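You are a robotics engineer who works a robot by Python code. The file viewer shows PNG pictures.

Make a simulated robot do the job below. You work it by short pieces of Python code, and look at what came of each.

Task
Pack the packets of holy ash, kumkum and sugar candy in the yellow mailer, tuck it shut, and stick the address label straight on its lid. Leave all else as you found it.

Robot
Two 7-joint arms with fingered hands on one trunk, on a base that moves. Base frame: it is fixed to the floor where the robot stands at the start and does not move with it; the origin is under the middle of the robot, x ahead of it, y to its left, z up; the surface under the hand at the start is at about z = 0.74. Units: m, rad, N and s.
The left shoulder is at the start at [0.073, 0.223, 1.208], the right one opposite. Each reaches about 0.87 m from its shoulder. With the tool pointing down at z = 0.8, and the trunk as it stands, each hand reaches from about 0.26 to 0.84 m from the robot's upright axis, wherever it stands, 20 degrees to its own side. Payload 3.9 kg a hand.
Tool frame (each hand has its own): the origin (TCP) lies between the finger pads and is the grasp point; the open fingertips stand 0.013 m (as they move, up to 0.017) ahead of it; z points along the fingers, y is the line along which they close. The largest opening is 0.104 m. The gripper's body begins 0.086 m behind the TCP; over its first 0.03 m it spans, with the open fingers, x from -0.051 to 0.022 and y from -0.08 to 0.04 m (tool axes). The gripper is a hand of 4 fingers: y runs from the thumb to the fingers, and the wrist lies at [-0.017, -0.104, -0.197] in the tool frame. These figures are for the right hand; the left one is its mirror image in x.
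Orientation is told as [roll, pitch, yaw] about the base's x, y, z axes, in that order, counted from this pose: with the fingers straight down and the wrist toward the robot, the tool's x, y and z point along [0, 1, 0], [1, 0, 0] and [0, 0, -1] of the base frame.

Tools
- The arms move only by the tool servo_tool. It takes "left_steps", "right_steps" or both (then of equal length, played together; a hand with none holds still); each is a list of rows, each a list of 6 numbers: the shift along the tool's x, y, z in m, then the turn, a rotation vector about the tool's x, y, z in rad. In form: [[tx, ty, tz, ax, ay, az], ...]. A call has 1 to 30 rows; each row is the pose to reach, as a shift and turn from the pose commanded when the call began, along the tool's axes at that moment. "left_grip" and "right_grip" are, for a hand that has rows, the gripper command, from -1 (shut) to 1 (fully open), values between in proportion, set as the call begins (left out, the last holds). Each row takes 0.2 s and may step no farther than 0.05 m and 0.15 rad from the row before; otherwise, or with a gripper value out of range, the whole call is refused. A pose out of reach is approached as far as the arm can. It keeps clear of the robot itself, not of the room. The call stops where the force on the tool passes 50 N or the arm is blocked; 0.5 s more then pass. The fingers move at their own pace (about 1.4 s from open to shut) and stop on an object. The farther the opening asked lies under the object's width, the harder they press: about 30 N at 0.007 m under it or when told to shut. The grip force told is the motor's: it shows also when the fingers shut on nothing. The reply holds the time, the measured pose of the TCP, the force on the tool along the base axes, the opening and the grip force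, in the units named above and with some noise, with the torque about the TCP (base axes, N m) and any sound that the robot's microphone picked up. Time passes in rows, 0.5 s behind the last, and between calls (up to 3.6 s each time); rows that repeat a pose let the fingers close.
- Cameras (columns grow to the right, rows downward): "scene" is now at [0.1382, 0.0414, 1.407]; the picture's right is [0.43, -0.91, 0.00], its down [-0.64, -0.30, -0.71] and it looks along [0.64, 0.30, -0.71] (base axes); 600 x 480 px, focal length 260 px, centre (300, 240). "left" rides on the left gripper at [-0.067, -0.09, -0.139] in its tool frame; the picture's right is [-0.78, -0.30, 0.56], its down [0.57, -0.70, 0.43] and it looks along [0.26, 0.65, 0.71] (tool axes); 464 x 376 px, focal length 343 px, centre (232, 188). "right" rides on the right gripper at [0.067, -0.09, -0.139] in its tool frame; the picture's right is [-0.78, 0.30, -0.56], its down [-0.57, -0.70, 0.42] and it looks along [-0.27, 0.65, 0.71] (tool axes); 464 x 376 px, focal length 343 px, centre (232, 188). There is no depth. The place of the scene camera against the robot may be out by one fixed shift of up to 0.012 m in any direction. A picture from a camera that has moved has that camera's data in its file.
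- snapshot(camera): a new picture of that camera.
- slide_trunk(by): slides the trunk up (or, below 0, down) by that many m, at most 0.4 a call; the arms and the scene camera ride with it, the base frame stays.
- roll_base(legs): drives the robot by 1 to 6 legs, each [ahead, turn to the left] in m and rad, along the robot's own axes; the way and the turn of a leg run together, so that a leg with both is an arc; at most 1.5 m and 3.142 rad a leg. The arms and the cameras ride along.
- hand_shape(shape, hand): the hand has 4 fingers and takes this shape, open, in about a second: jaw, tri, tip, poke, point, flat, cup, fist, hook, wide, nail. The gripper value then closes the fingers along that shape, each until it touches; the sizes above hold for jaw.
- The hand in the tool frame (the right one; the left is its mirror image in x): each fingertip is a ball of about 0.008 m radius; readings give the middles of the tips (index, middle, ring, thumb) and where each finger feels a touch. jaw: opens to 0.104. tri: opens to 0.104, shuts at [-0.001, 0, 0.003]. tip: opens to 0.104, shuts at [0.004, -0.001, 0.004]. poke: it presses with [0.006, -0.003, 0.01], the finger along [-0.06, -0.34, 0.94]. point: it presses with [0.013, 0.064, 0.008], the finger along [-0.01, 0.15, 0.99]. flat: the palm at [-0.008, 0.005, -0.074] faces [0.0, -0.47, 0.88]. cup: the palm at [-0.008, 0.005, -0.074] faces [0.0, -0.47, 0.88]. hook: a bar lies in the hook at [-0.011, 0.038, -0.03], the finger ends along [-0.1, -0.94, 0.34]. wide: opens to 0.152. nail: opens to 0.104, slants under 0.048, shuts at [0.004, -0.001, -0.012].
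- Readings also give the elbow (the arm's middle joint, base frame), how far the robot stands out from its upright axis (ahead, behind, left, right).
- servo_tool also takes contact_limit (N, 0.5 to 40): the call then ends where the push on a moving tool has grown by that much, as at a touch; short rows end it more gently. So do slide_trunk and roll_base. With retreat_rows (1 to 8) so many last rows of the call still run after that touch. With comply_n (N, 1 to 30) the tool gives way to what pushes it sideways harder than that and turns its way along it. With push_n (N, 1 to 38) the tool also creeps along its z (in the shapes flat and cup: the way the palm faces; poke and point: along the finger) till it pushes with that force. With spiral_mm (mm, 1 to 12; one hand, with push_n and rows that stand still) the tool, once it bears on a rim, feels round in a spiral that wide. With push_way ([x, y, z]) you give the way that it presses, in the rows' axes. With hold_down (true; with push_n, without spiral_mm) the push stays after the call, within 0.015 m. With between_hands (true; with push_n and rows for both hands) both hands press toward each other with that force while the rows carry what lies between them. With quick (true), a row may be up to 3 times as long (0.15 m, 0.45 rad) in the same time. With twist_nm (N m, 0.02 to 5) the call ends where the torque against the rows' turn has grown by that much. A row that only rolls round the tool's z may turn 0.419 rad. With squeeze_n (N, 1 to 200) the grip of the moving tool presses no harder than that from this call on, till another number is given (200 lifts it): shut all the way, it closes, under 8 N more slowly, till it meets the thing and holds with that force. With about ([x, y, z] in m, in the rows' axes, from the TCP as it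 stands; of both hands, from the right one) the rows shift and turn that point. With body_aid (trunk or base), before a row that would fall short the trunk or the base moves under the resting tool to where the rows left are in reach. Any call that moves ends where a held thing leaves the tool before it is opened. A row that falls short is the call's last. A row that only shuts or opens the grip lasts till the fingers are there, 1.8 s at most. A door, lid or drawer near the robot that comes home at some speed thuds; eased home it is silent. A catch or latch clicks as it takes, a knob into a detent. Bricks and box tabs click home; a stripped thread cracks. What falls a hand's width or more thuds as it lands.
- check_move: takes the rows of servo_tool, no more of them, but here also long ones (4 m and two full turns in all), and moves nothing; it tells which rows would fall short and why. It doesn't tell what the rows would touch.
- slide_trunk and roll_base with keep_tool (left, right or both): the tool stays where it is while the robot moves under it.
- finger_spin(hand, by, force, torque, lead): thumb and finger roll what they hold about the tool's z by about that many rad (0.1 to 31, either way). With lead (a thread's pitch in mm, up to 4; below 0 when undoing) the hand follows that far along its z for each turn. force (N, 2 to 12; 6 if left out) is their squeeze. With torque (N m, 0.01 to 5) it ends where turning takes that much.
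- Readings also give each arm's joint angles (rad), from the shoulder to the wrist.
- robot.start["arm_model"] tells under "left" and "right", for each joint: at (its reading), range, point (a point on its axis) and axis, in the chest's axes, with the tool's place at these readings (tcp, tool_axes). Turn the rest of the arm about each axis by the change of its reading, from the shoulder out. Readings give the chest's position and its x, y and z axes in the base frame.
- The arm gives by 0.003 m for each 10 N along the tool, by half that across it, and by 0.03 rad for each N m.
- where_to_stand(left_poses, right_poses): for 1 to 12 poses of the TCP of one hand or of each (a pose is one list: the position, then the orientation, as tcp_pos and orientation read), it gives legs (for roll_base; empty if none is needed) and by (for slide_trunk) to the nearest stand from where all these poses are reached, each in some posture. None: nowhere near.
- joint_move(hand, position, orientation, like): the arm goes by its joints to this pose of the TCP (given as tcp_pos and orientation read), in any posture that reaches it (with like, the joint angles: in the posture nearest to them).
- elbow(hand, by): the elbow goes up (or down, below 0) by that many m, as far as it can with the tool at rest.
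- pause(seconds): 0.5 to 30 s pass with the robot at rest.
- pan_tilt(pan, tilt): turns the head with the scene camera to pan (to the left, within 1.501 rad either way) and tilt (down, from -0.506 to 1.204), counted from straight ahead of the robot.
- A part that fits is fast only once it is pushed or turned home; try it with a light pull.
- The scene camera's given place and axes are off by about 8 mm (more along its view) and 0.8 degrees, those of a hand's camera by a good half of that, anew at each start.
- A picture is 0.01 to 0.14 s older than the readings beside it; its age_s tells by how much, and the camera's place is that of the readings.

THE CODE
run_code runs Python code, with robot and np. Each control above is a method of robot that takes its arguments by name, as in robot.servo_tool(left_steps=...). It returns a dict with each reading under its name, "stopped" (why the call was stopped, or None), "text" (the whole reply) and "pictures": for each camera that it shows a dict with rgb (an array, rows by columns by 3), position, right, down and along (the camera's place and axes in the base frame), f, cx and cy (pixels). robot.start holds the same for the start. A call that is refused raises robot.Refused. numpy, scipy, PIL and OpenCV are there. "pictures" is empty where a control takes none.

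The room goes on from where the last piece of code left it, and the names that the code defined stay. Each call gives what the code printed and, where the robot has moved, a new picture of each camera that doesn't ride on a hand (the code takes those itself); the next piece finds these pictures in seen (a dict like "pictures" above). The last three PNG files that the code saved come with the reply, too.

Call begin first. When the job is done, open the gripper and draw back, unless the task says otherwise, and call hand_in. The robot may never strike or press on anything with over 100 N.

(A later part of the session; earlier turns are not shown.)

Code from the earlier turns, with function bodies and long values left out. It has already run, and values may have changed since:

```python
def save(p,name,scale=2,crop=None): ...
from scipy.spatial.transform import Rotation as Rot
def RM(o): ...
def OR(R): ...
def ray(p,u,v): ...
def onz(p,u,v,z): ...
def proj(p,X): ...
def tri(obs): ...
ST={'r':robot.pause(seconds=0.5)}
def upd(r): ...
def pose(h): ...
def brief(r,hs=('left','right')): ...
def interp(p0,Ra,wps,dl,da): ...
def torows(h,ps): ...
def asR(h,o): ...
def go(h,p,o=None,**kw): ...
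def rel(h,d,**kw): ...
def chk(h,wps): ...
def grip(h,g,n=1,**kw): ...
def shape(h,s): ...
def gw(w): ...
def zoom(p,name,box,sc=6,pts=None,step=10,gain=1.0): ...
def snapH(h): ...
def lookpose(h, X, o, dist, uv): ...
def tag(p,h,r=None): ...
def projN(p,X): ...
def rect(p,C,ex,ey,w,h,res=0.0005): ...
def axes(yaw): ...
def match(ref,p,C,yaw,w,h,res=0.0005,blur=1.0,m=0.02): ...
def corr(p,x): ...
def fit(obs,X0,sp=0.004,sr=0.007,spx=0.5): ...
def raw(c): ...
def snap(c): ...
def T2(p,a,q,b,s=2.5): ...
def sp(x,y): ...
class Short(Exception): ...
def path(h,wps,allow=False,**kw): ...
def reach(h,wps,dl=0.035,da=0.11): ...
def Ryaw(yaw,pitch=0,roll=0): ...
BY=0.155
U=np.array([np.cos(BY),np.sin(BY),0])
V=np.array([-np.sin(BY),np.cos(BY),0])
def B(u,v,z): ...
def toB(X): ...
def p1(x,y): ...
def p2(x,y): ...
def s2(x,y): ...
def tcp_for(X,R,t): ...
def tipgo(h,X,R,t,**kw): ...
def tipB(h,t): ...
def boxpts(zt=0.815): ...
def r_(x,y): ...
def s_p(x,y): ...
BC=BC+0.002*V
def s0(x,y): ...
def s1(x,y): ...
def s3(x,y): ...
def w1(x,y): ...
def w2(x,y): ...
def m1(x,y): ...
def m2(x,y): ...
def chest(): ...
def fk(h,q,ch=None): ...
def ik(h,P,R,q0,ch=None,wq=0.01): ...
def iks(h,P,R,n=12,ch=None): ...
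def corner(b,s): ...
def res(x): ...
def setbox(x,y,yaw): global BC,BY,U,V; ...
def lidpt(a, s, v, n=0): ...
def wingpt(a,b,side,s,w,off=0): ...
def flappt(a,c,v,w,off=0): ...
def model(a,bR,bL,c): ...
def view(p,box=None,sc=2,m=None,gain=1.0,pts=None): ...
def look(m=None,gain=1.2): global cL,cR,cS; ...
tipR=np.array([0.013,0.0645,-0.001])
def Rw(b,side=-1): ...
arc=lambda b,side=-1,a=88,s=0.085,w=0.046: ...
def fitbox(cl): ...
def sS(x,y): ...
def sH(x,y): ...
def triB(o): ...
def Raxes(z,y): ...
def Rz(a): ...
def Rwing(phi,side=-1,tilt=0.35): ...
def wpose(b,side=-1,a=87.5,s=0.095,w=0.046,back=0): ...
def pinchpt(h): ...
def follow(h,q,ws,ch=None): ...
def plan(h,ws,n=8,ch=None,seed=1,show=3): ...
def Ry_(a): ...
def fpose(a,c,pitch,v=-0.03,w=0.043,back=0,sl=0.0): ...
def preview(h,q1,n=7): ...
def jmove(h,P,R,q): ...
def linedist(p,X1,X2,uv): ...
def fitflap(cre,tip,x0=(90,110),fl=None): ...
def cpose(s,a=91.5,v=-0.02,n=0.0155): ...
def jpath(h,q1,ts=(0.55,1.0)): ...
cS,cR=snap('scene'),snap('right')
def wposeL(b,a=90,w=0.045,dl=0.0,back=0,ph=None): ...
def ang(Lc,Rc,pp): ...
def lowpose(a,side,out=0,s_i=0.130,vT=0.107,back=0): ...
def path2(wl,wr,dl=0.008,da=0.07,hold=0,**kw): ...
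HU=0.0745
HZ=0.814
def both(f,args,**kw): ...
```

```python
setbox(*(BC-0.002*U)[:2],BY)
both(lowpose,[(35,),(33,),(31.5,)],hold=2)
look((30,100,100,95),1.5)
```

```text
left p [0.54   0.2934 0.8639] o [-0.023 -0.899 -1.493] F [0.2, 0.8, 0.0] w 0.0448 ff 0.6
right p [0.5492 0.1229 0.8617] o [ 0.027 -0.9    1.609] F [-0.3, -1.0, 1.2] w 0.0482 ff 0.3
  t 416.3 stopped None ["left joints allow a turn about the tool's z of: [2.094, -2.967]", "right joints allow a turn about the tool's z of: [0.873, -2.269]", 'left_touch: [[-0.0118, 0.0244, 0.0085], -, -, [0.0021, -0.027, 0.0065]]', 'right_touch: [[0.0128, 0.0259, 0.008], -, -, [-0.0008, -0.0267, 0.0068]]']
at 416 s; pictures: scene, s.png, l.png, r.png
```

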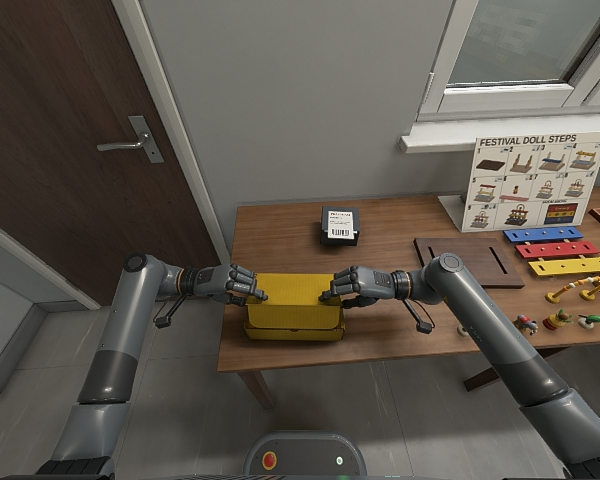

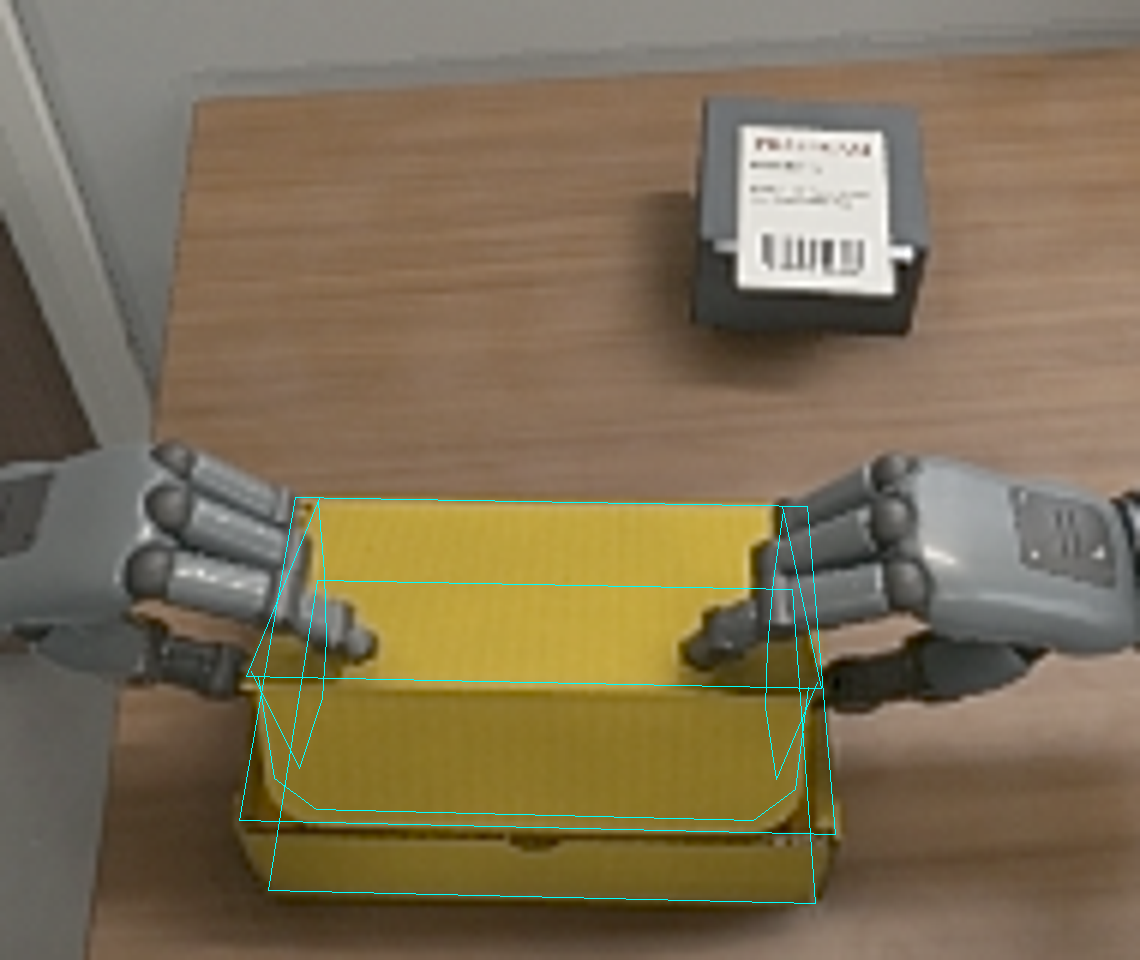

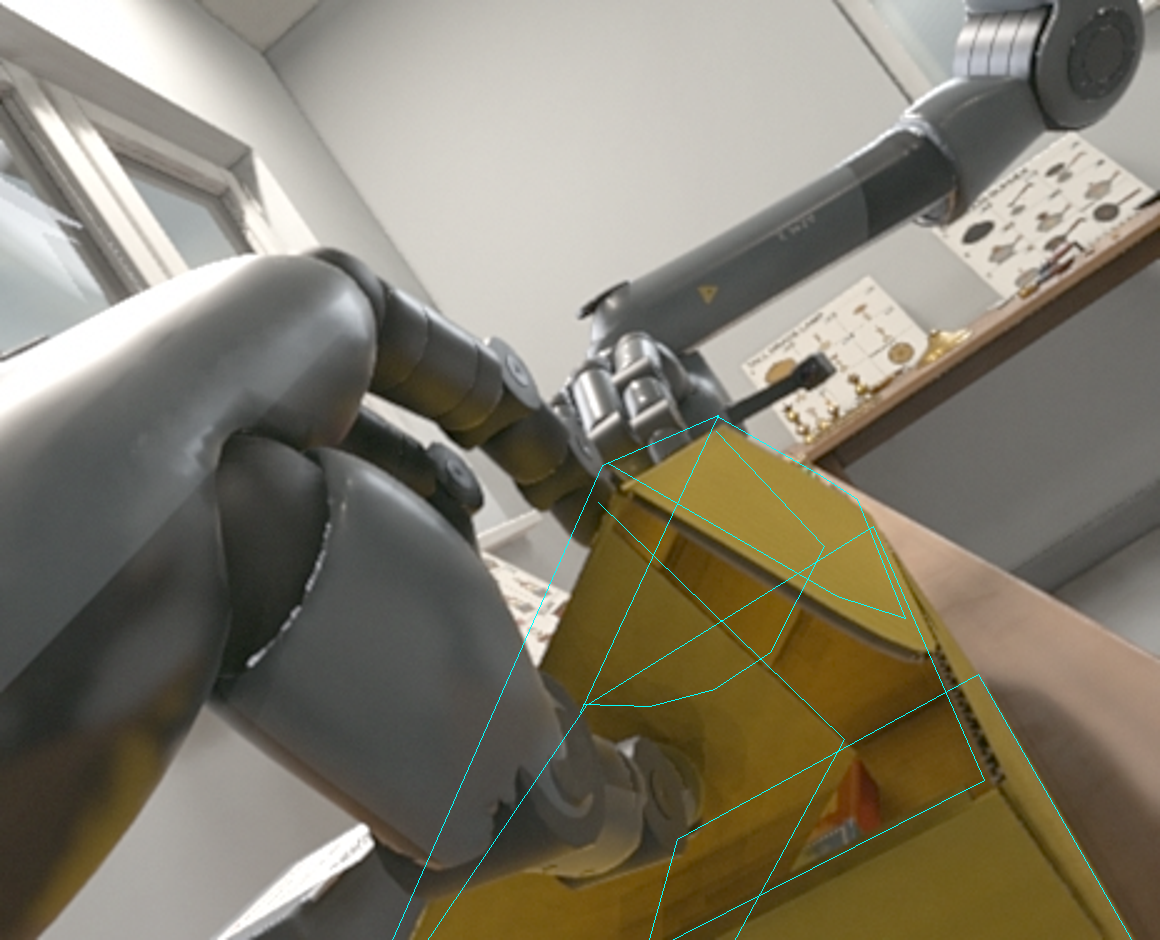

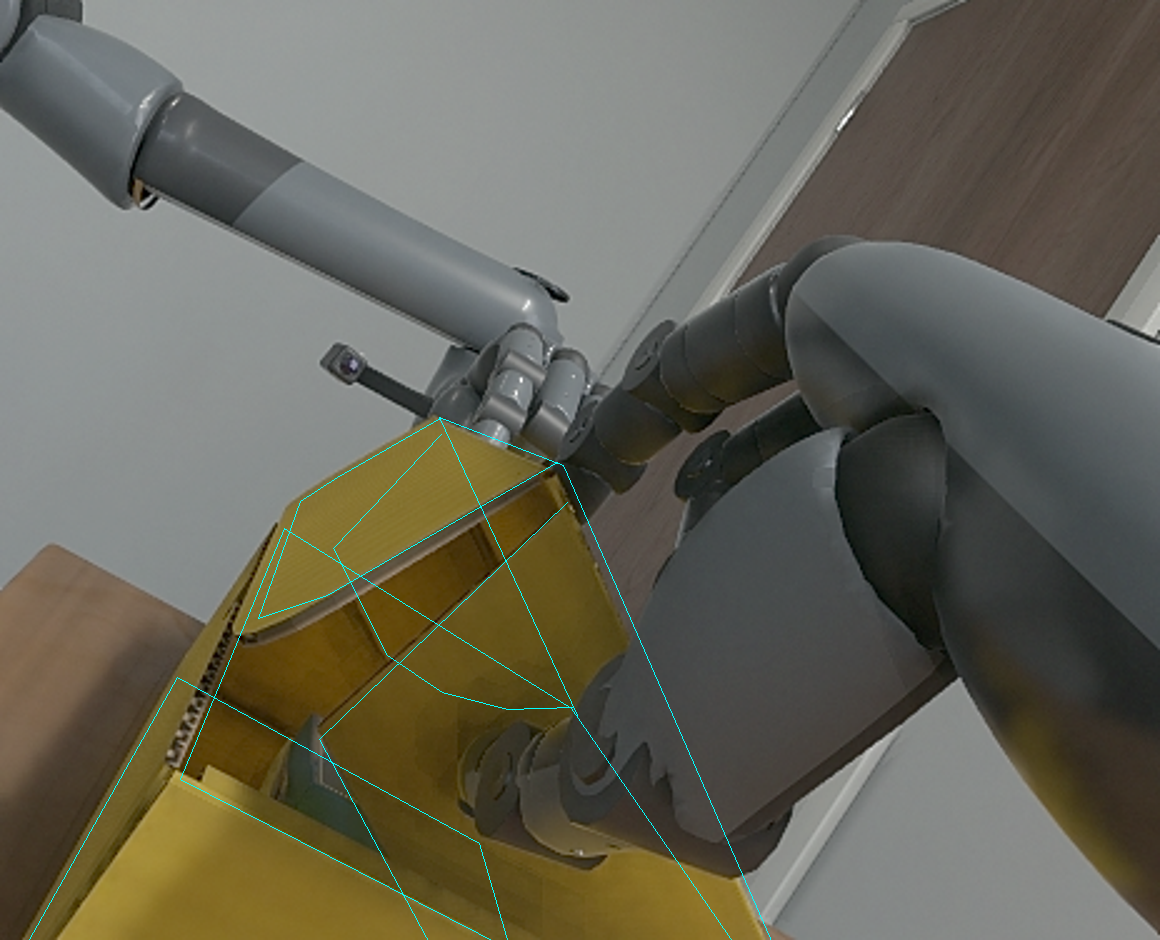

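```python
ws=[lowpose(31.5,-1,out=0.006,back=0.002),lowpose(31.5,-1,out=0.015,back=0.008),lowpose(31.5,-1,out=0.04,back=0.018),lowpose(31.5,-1,out=0.09,back=0.03)]
print(reach('right',ws))
path('right',ws[:2],dl=0.003,hold=1)
path('right',ws[2:],dl=0.01,hold=2)
brief(ST['r'])
look((30,100,100,95),1.5)
```

```text
right every row is in reach
True
right p [0.5524 0.1161 0.8644] o [ 0.027 -0.9    1.609] F [0.4, -0.3, 0.2] w 0.058 ff 0.0
  t 417.6 stopped stopped in row 5 (right hand): the held thing left the tool; the commanded pose is now the measured one ["right joints allow a turn about the tool's z of: [0.873, -2.269]", 'stopped in row 5 (right hand): the held thing left the tool; the commanded pose is now the measured one', 'left_touch: [[-0.0129, 0.0241, 0.0072], -, -, [0.0012, -0.0274, 0.0065]]']
Traceback (most recent call last):
  File "code92", line 3, in <module>
    path('right',ws[:2],dl=0.003,hold=1)
    ~~~~^^^^^^^^^^^^^^^^^^^^^^^^^^^^^^^^
  File "code13", line 10, in path
    if not allow and ('out of reach' in r['text'] or (r['stopped'] and 'contact_limit' not in kw)): raise Short(r['stopped'] or 'out of reach')
                                                                                                    ^^^^^^^^^^^^^^^^^^^^^^^^^^^^^^^^^^^^^^^^^^^
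Short: stopped in row 5 (right hand): the held thing left the tool; the commanded pose is now the measured one
at 418 s; pictures: scene
```

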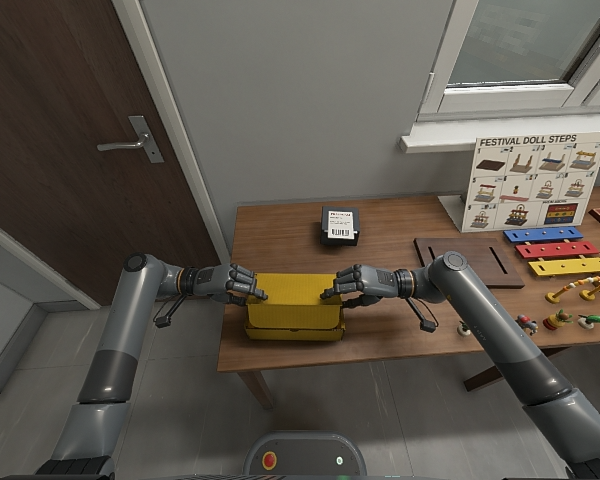

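```python
path('right',ws[1:],dl=0.01,hold=2)
brief(ST['r'])
look((30,85,100,95),1.5)
```

```text
right p [0.5698 0.0326 0.8889] o [ 0.027 -0.9    1.609] F [0.2, 0.1, -0.8] w 0.059 ff 0.0
  t 420.3 stopped None ["right joints allow a turn about the tool's z of: [1.222, -2.094]", 'left_touch: [[-0.0128, 0.0237, 0.0078], -, -, [0.001, -0.0273, 0.0074]]']
left p [0.5404 0.2939 0.8643] o [-0.023 -0.902 -1.497] F [0.7, 0.5, 1.3] w 0.0453 ff 1.1
right p [0.5698 0.0326 0.8889] o [ 0.027 -0.9    1.609] F [0.2, 0.1, -0.8] w 0.059 ff 0.0
  t 420.3 stopped None ["right joints allow a turn about the tool's z of: [1.222, -2.094]", 'left_touch: [[-0.0128, 0.0237, 0.0078], -, -, [0.001, -0.0273, 0.0074]]']
at 420 s; pictures: scene, s.png, l.png, r.png
```

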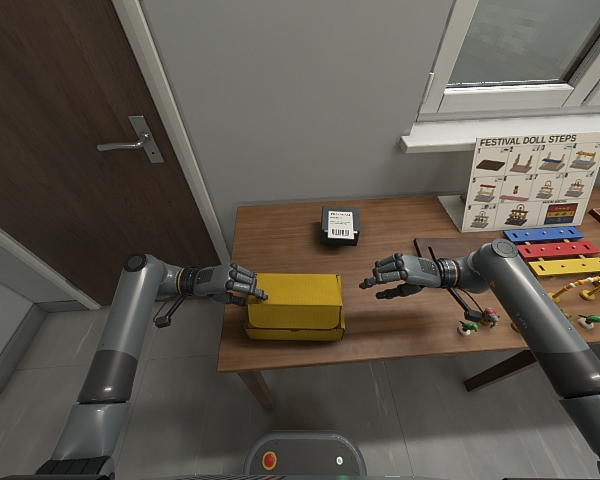

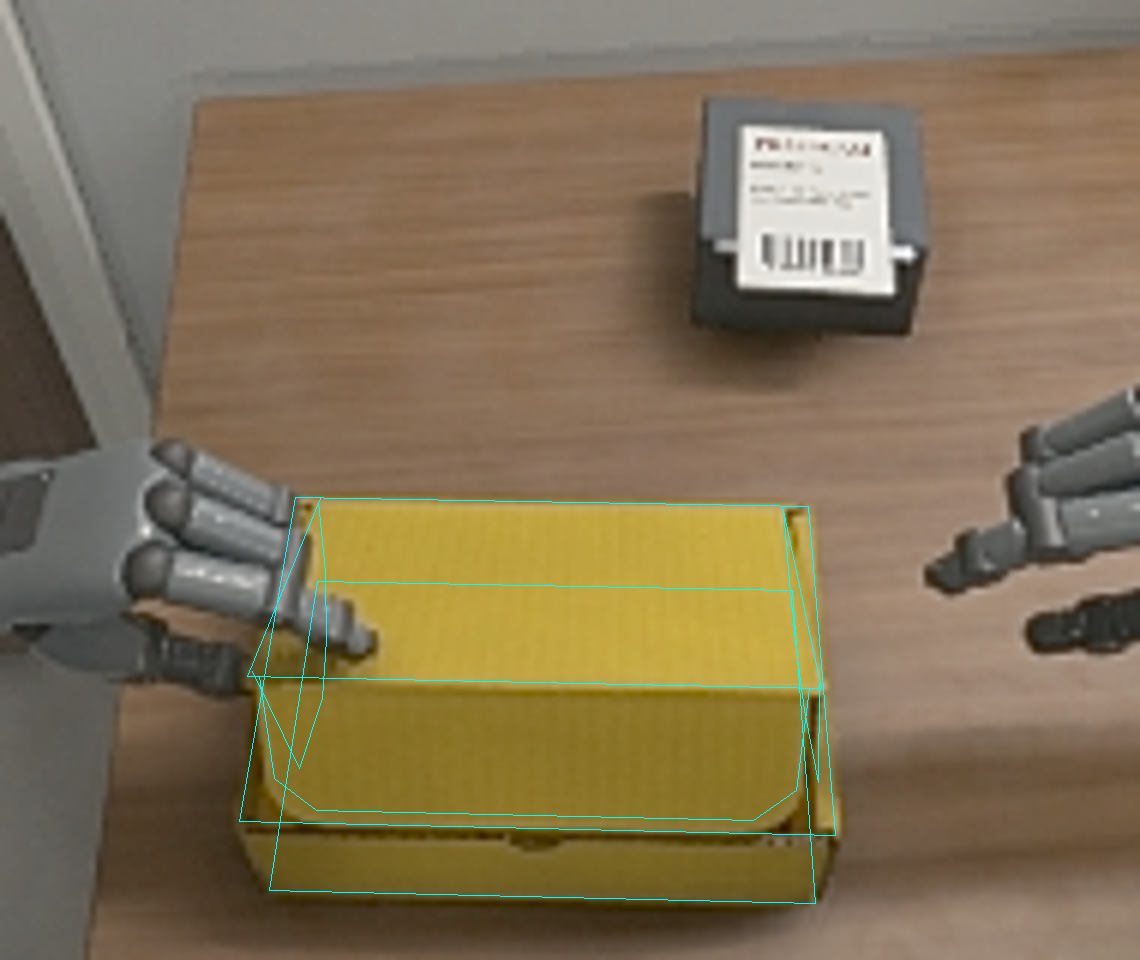

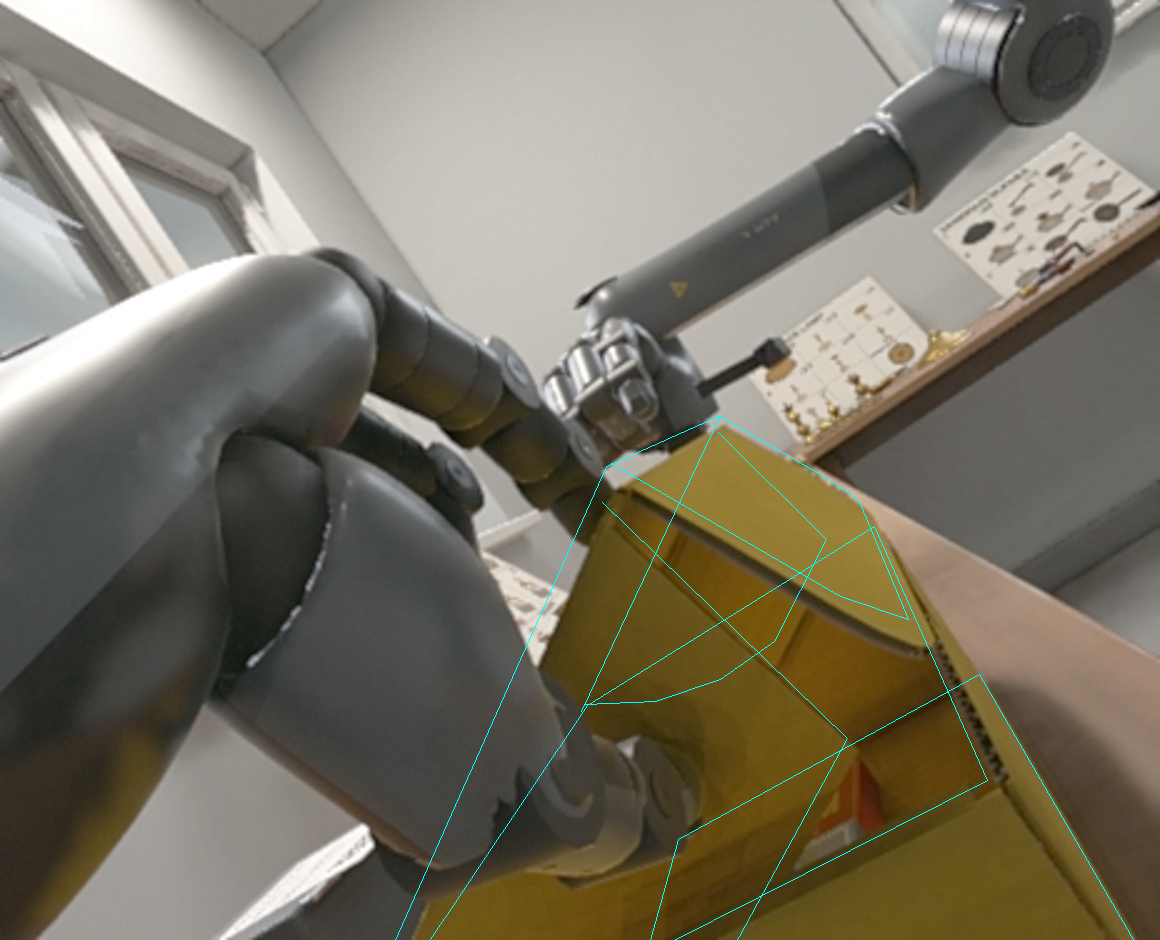

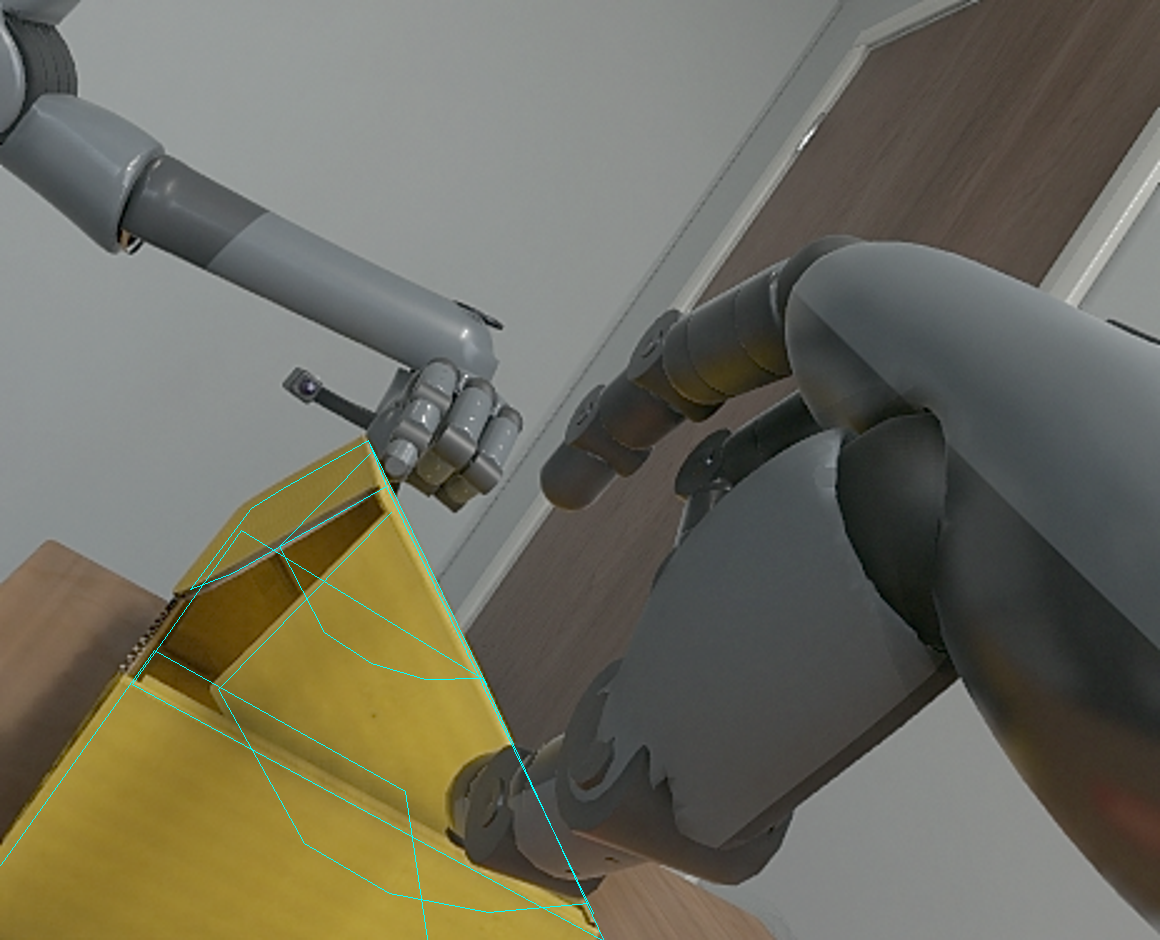

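```python
BC_L=BC.copy()   # frame in which the left hand's poses are made
p,R=pose('right')
go('right',p+np.array([-0.01,-0.01,0.04]),R)
shape('right','point')
Rf=Ryaw(BY+0.6,-0.8,0)
ws=[(tcp_for(B(-0.10,-0.16,0.94),Ryaw(BY+1.1,-0.85,0),tipR),Ryaw(BY+1.1,-0.85,0)),(tcp_for(B(-0.15,-0.06,0.90),Rf,tipR),Rf),(tcp_for(B(-0.13,0.02,0.85),Rf,tipR),Rf),(tcp_for(B(-0.07,0.02,0.834),Rf,tipR),Rf)]
print(reach('right',ws)); print(ST['r']['right_joints'] if 'right_joints' in ST['r'] else ST['r'].keys())
print(tipB('right',tipR))
```

```text
right p [0.5609 0.0231 0.9302] o [ 0.026 -0.899  1.611] F [-0.4, -0.5, 0.6] w 0.059 ff 0.1
  t 421.2 stopped None ["right joints allow a turn about the tool's z of: [1.222, -2.094]", 'left_touch: [[-0.0136, 0.0236, 0.0081], -, -, [0.0004, -0.0275, 0.0071]]']
right point [[0.013, 0.0645, -0.0013], [-0.0105, -0.0077, -0.0501], [-0.0304, -0.0095, -0.0578], [0.0215, 0.0333, -0.026]] 0.0957
right every row is in reach
True
dict_keys(['stopped', 'text', 't', 'left_tcp_pos', 'left_orientation', 'left_contact_force', 'left_torque', 'left_grip_width', 'left_finger_force', 'left_shape', 'left_fingertips', 'left_touch', 'left_joint angles', 'left_elbow', 'right_tcp_pos', 'right_orientation', 'right_contact_force', 'right_torque', 'right_grip_width', 'right_finger_force', 'right_shape', 'right_fingertips', 'right_joint angles', 'right_elbow', 'trunk travel left (down, up)', 'robot x, y, heading', 'stands out', 'chest position', 'chest axes', 'head pan, tilt', 'pictures'])
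[-0.0331 -0.1455  0.9811]
at 423 s; pictures: scene
```

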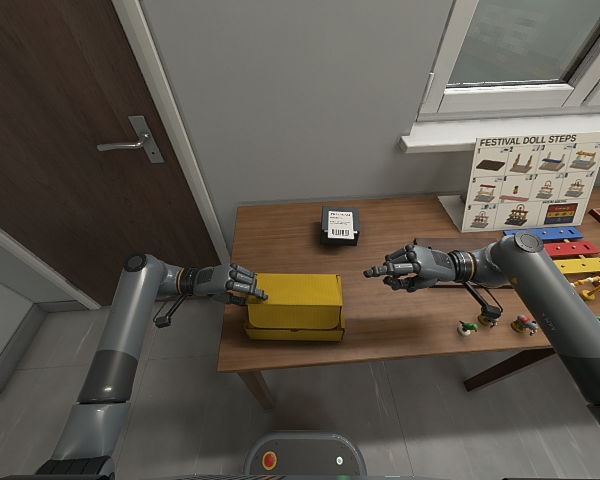

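```python
path('right',ws[:3],hold=2)
print(ST['r']['right_joint angles'],tipB('right',tipR))
look((30,85,100,95),1.5)
```

```text
right p [0.4111 0.182  0.8026] o [-0.011 -0.799  0.676] F [-1.0, 0.1, -0.1] w 0.0957 ff 0.1
  t 426.0 stopped None ["right joints allow a turn about the tool's z of: [0.524, -2.269]", 'left_touch: [[-0.0136, 0.0236, 0.0075], -, -, [0.0012, -0.0262, 0.0078]]']
[-0.843, 0.415, -0.574, 2.292, 2.065, -0.145, -2.173] [-0.132   0.0193  0.8494]
at 426 s; pictures: scene, s.png, l.png, r.png
```

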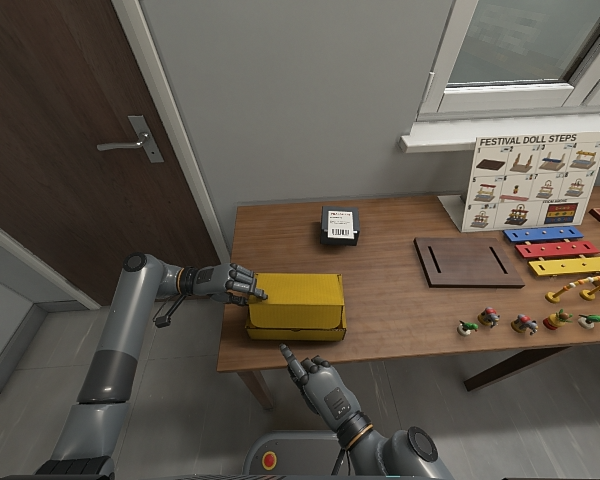

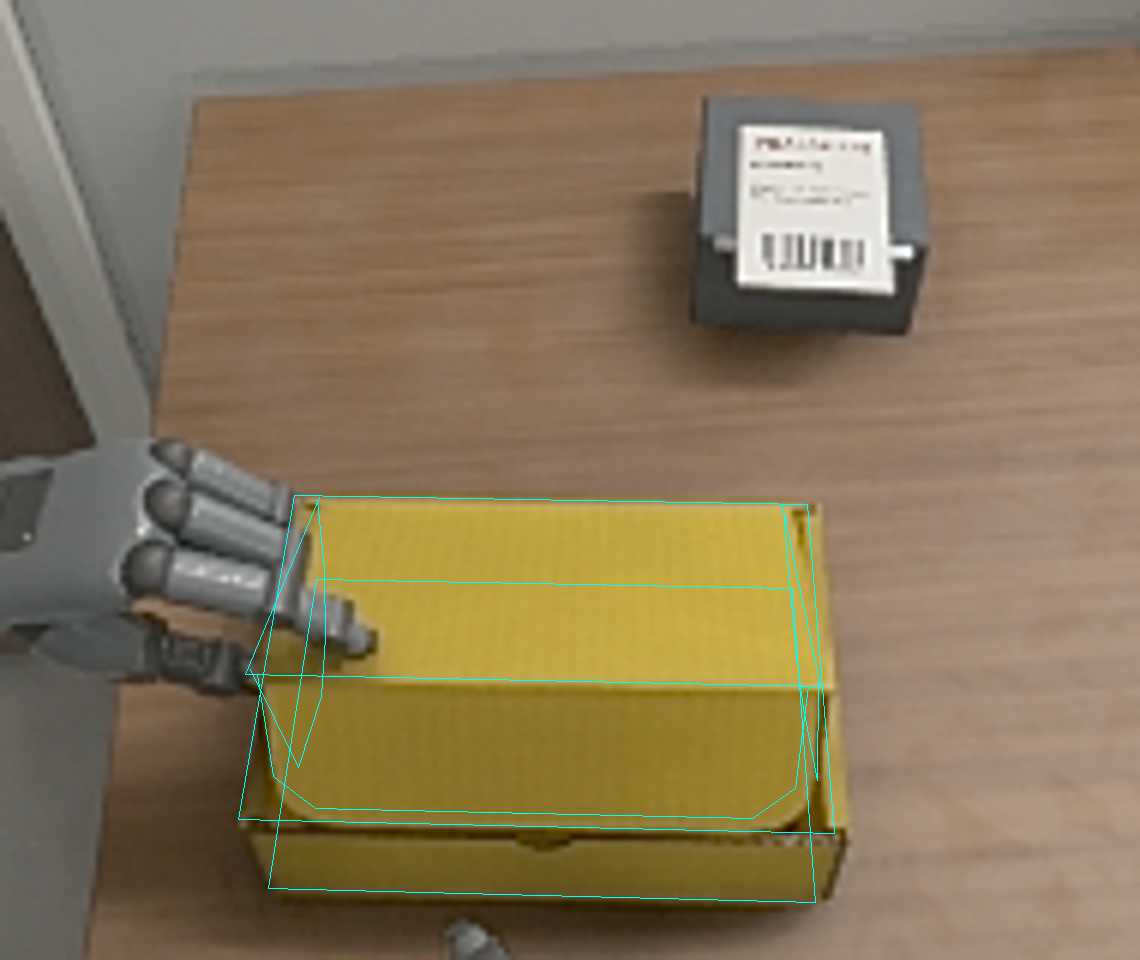

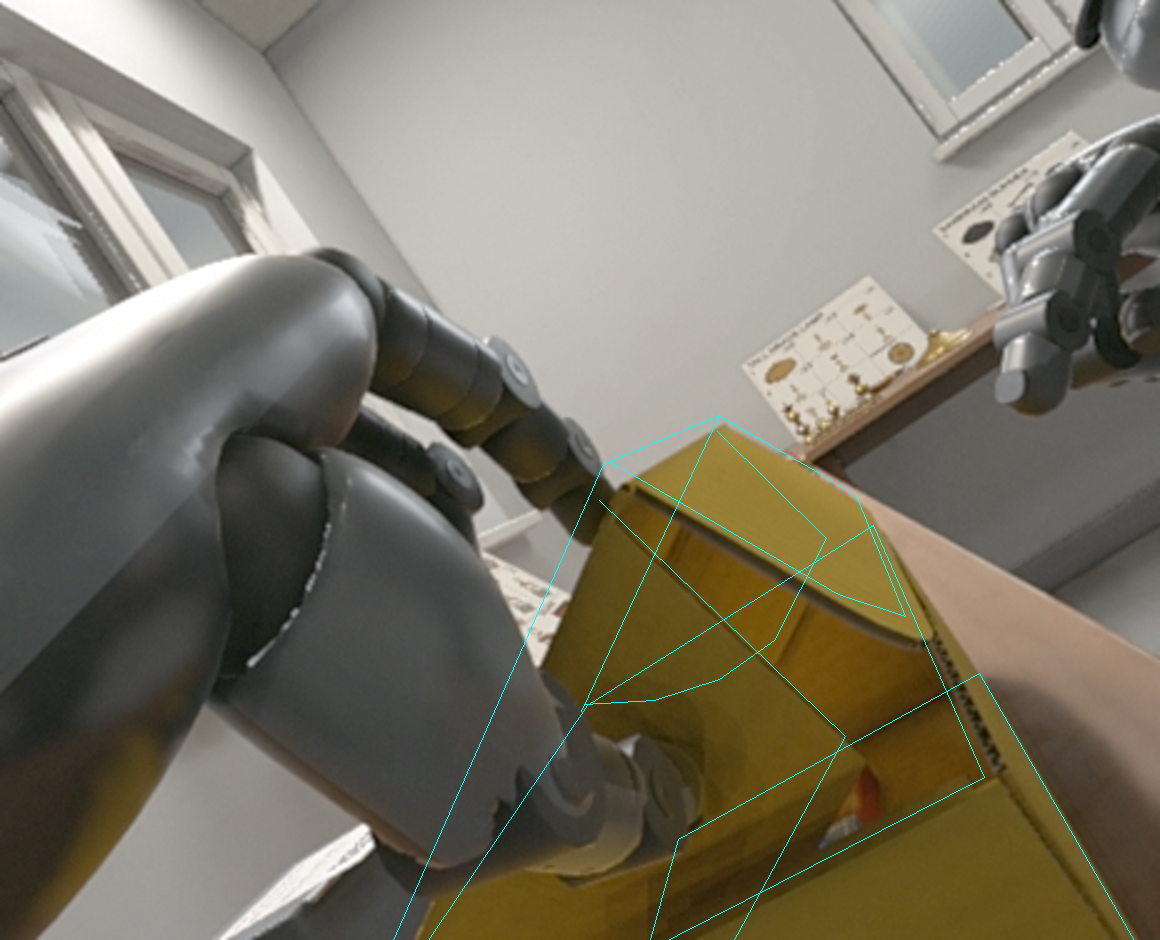

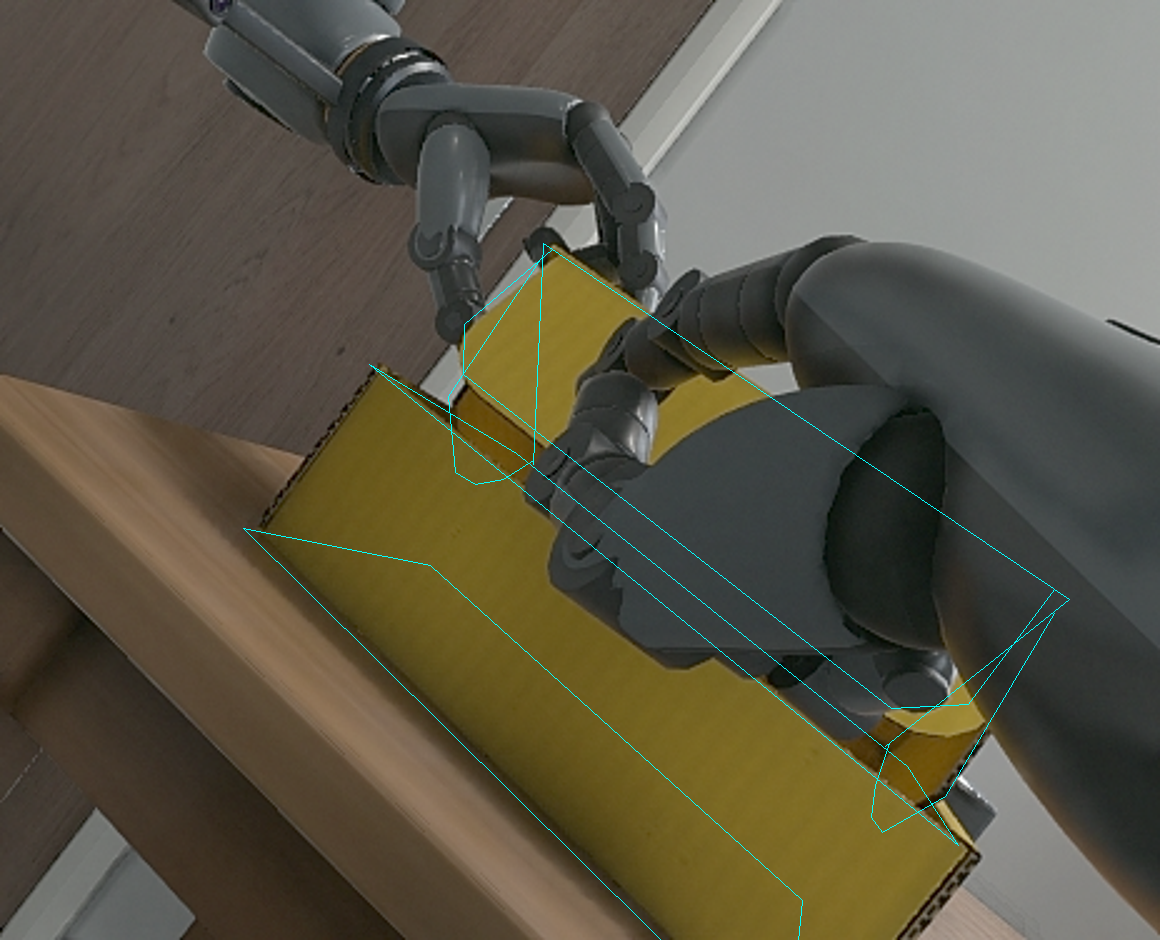

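```python
r=fitbox([(cR,(-1,1,1),sH(378,366)),(cR,(-1,1,0),sH(257,530)),(cR,(-1,-1,1),sH(978,852)),(cL,(-1,1,1),sH(1006,772)),(cS,(1,-1,1),sS(822,506)),(cS,(-1,-1,1),sS(848,832)),(cS,(-1,1,1),sS(248,826)),(cS,(-1,1,0),sS(277,897))])
print(r,BC,BY)
look((30,88,97,95),1.5)
```

```text
[0.5685 0.2058 0.0643] [-2.1  0.7 -4.6  1.4 -3.3  1.6 -4.3 -4.6 -1.4  0.5 -0.8  1.2 -0.3 -0.
 -0.3 -0.4]
[0.5685 0.2058 0.0643] [0.5705 0.2089 0.    ] 0.062374201772518546
at 426 s; pictures: s.png, l.png, r.png
```

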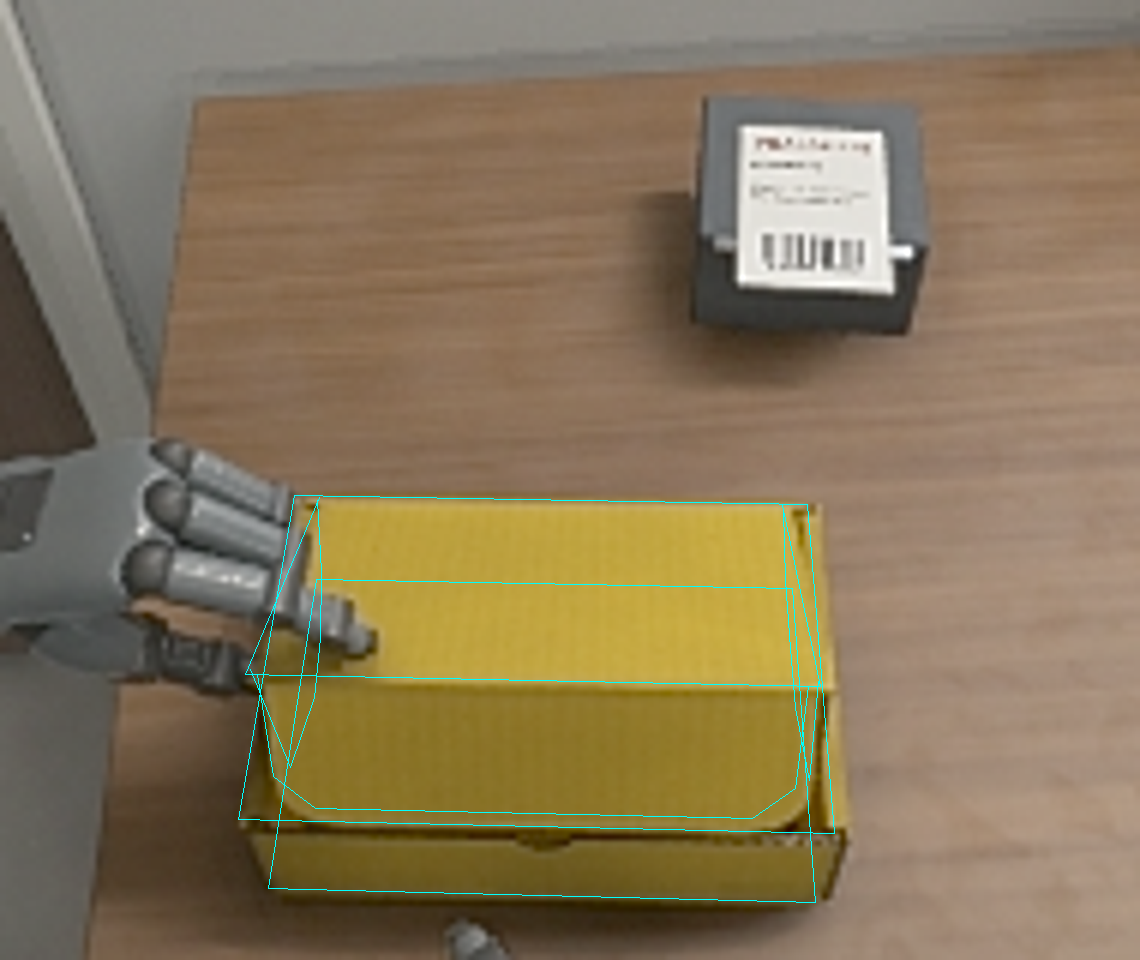

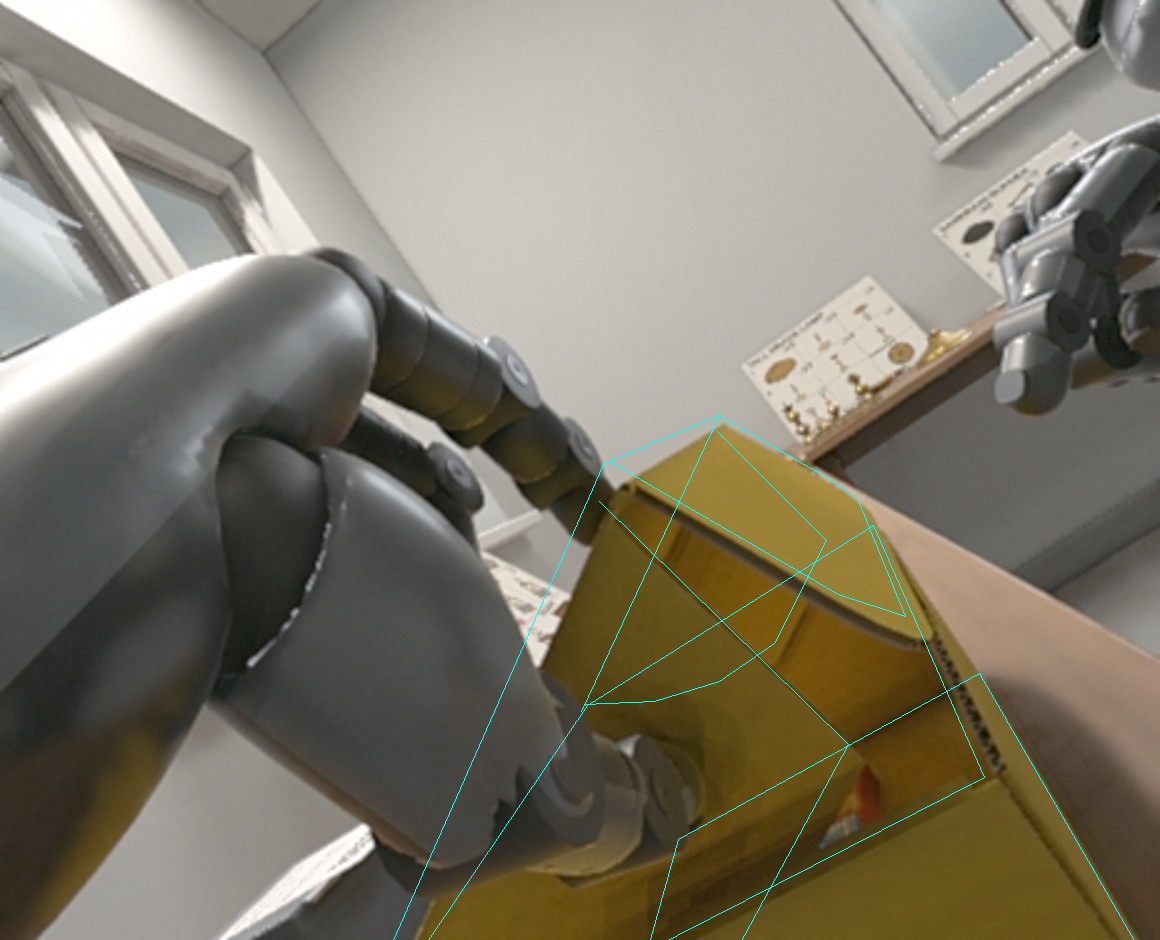

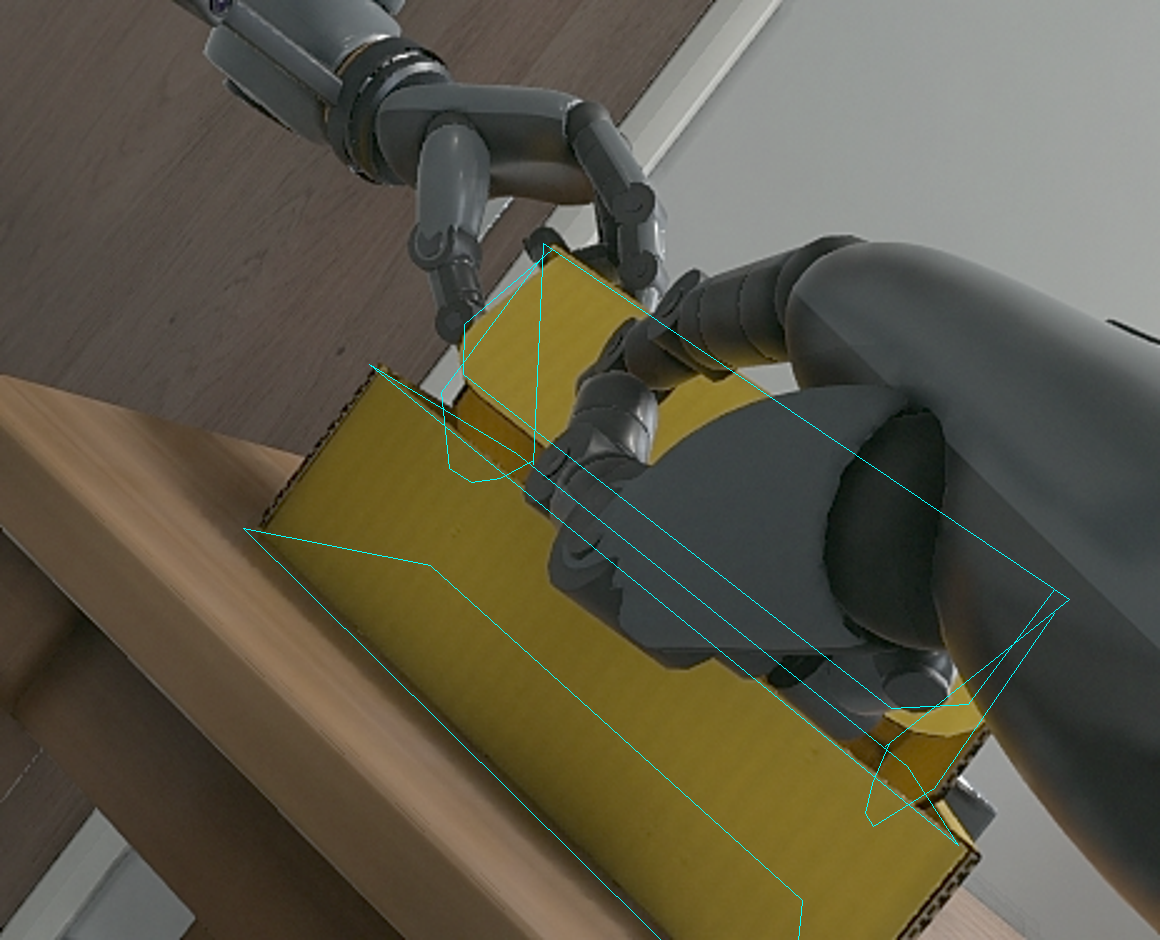

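```python
setbox(0.5685,0.2055,0.0643)
ft=np.array(ST['r']['left_fingertips']);print(ft)
p,R=pose('left')
for f in ft: print(toB(p+R@f))
I0=p+R@ft[0]
def lid_of(X):
    q=toB(X);du=HU-q[0];dz=q[2]-HZ;r=np.hypot(du,dz);return np.degrees(np.arctan2(dz,du)-np.arcsin(0.0108/r)),r
print(lid_of(I0))
def Rax(ax,t): return Rot.from_rotvec(np.array(ax)*t).as_matrix()
wsl=[(I0-Rax(U,t)@R@ft[0],Rax(U,t)@R) for t in np.radians([5,10,15,20,25])]
print(reach('left',wsl))
print(ST['r']['left_joint angles'])
for f in ft: print(toB(wsl[-1][0]+wsl[-1][1]@f))
```

```text
[[-0.0084  0.0294  0.0035]
 [ 0.011  -0.0025 -0.0476]
 [ 0.0303 -0.0069 -0.0549]
 [ 0.0004 -0.033   0.0033]]
[-0.0306  0.0689  0.8847]
[-0.0108  0.1287  0.8913]
[0.0085 0.137  0.8921]
[-0.0223  0.1079  0.8359]
(np.float64(29.06070929542595), np.float64(0.12667861893266577))
left every row is in reach
True
[-0.003, 0.298, 0.073, 1.749, 1.857, -1.614, -1.368]
[-0.0306  0.0689  0.8847]
[-0.0108  0.1203  0.916 ]
[0.0085 0.1275 0.9202]
[-0.0223  0.1249  0.8569]
at 426 s; pictures: scene
```

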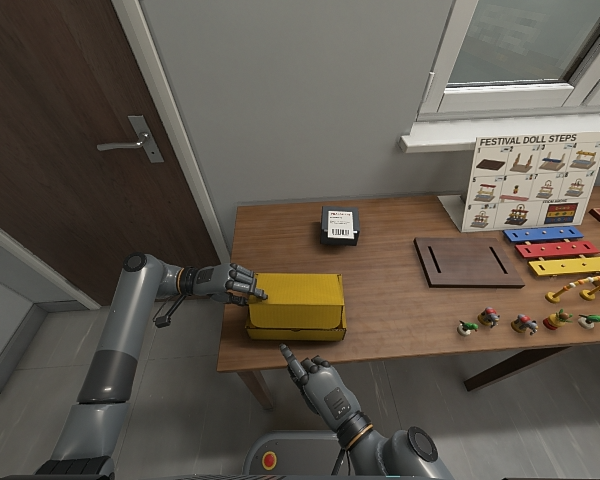

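```python
R0L=R.copy()
def Lft(): return np.array(ST['r']['left_fingertips'])
def Lidx():
    p,R=pose('left');return p+R@Lft()[0]
for t in (6,12,22,35):
    Rn=Rax(U,np.radians(t))@R0L
    r=go('left',I0-Rn@Lft()[0],Rn,da=0.05,allow=True,hold=1)
    print(t,Lft()[[0,3]],toB(Lidx()),lid_of(Lidx()))
look((30,88,88,95),1.5)
```

```text
left p [0.5401 0.2948 0.8662] o [-0.025 -0.799 -1.49 ] F [0.6, -0.4, 0.9] w 0.0449 ff 0.1
  t 426.9 stopped None ["left joints allow a turn about the tool's z of: [2.094, -2.618]", 'left_touch: [[-0.0138, 0.025, 0.0095], -, -, -]']
6 [[-0.0084  0.0294  0.0035]
 [ 0.0004 -0.033   0.0033]] [-0.0307  0.0679  0.885 ] (np.float64(29.122460920940004), np.float64(0.12691221671558034))
left p [0.5405 0.2977 0.869 ] o [-0.019 -0.685 -1.496] F [1.5, 0.0, -0.2] w 0.0605 ff 0.0
  t 428.2 stopped None ["left joints allow a turn about the tool's z of: [2.269, -2.269]", 'left_touch: [[-0.0145, 0.0375, 0.008], -, -, -]']
12 [[-0.0108  0.0406  0.0036]
 [ 0.0003 -0.039   0.0032]] [-0.0325  0.0601  0.8921] (np.float64(31.427024788911183), np.float64(0.132471512465744))
left p [0.5394 0.3097 0.8677] o [-0.012 -0.519 -1.499] F [1.0, -0.5, 0.6] w 0.0606 ff 0.0
  t 429.5 stopped None ["left joints allow a turn about the tool's z of: [2.443, -2.269]", 'left_touch: [[-0.0158, 0.0383, 0.0127], -, -, -]']
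22 [[-0.0101  0.0358  0.004 ]
 [ 0.0003 -0.039   0.0032]] [-0.0322  0.0728  0.8821] (np.float64(27.639546244857915), np.float64(0.12661140110825406))
left p [0.5423 0.3099 0.8786] o [-0.017 -0.287 -1.495] F [0.0, 0.1, 0.0] w 0.0607 ff 0.0
  t 430.9 stopped None ["left joints allow a turn about the tool's z of: [2.793, -2.269]", 'left_touch: [[-0.0147, 0.0388, 0.0128], -, -, -]']
35 [[-0.01    0.0365  0.0036]
 [ 0.0003 -0.039   0.0032]] [-0.0291  0.0698  0.8856] (np.float64(29.750370266022102), np.float64(0.12594513269804342))
at 431 s; pictures: scene, s.png, l.png, r.png
```

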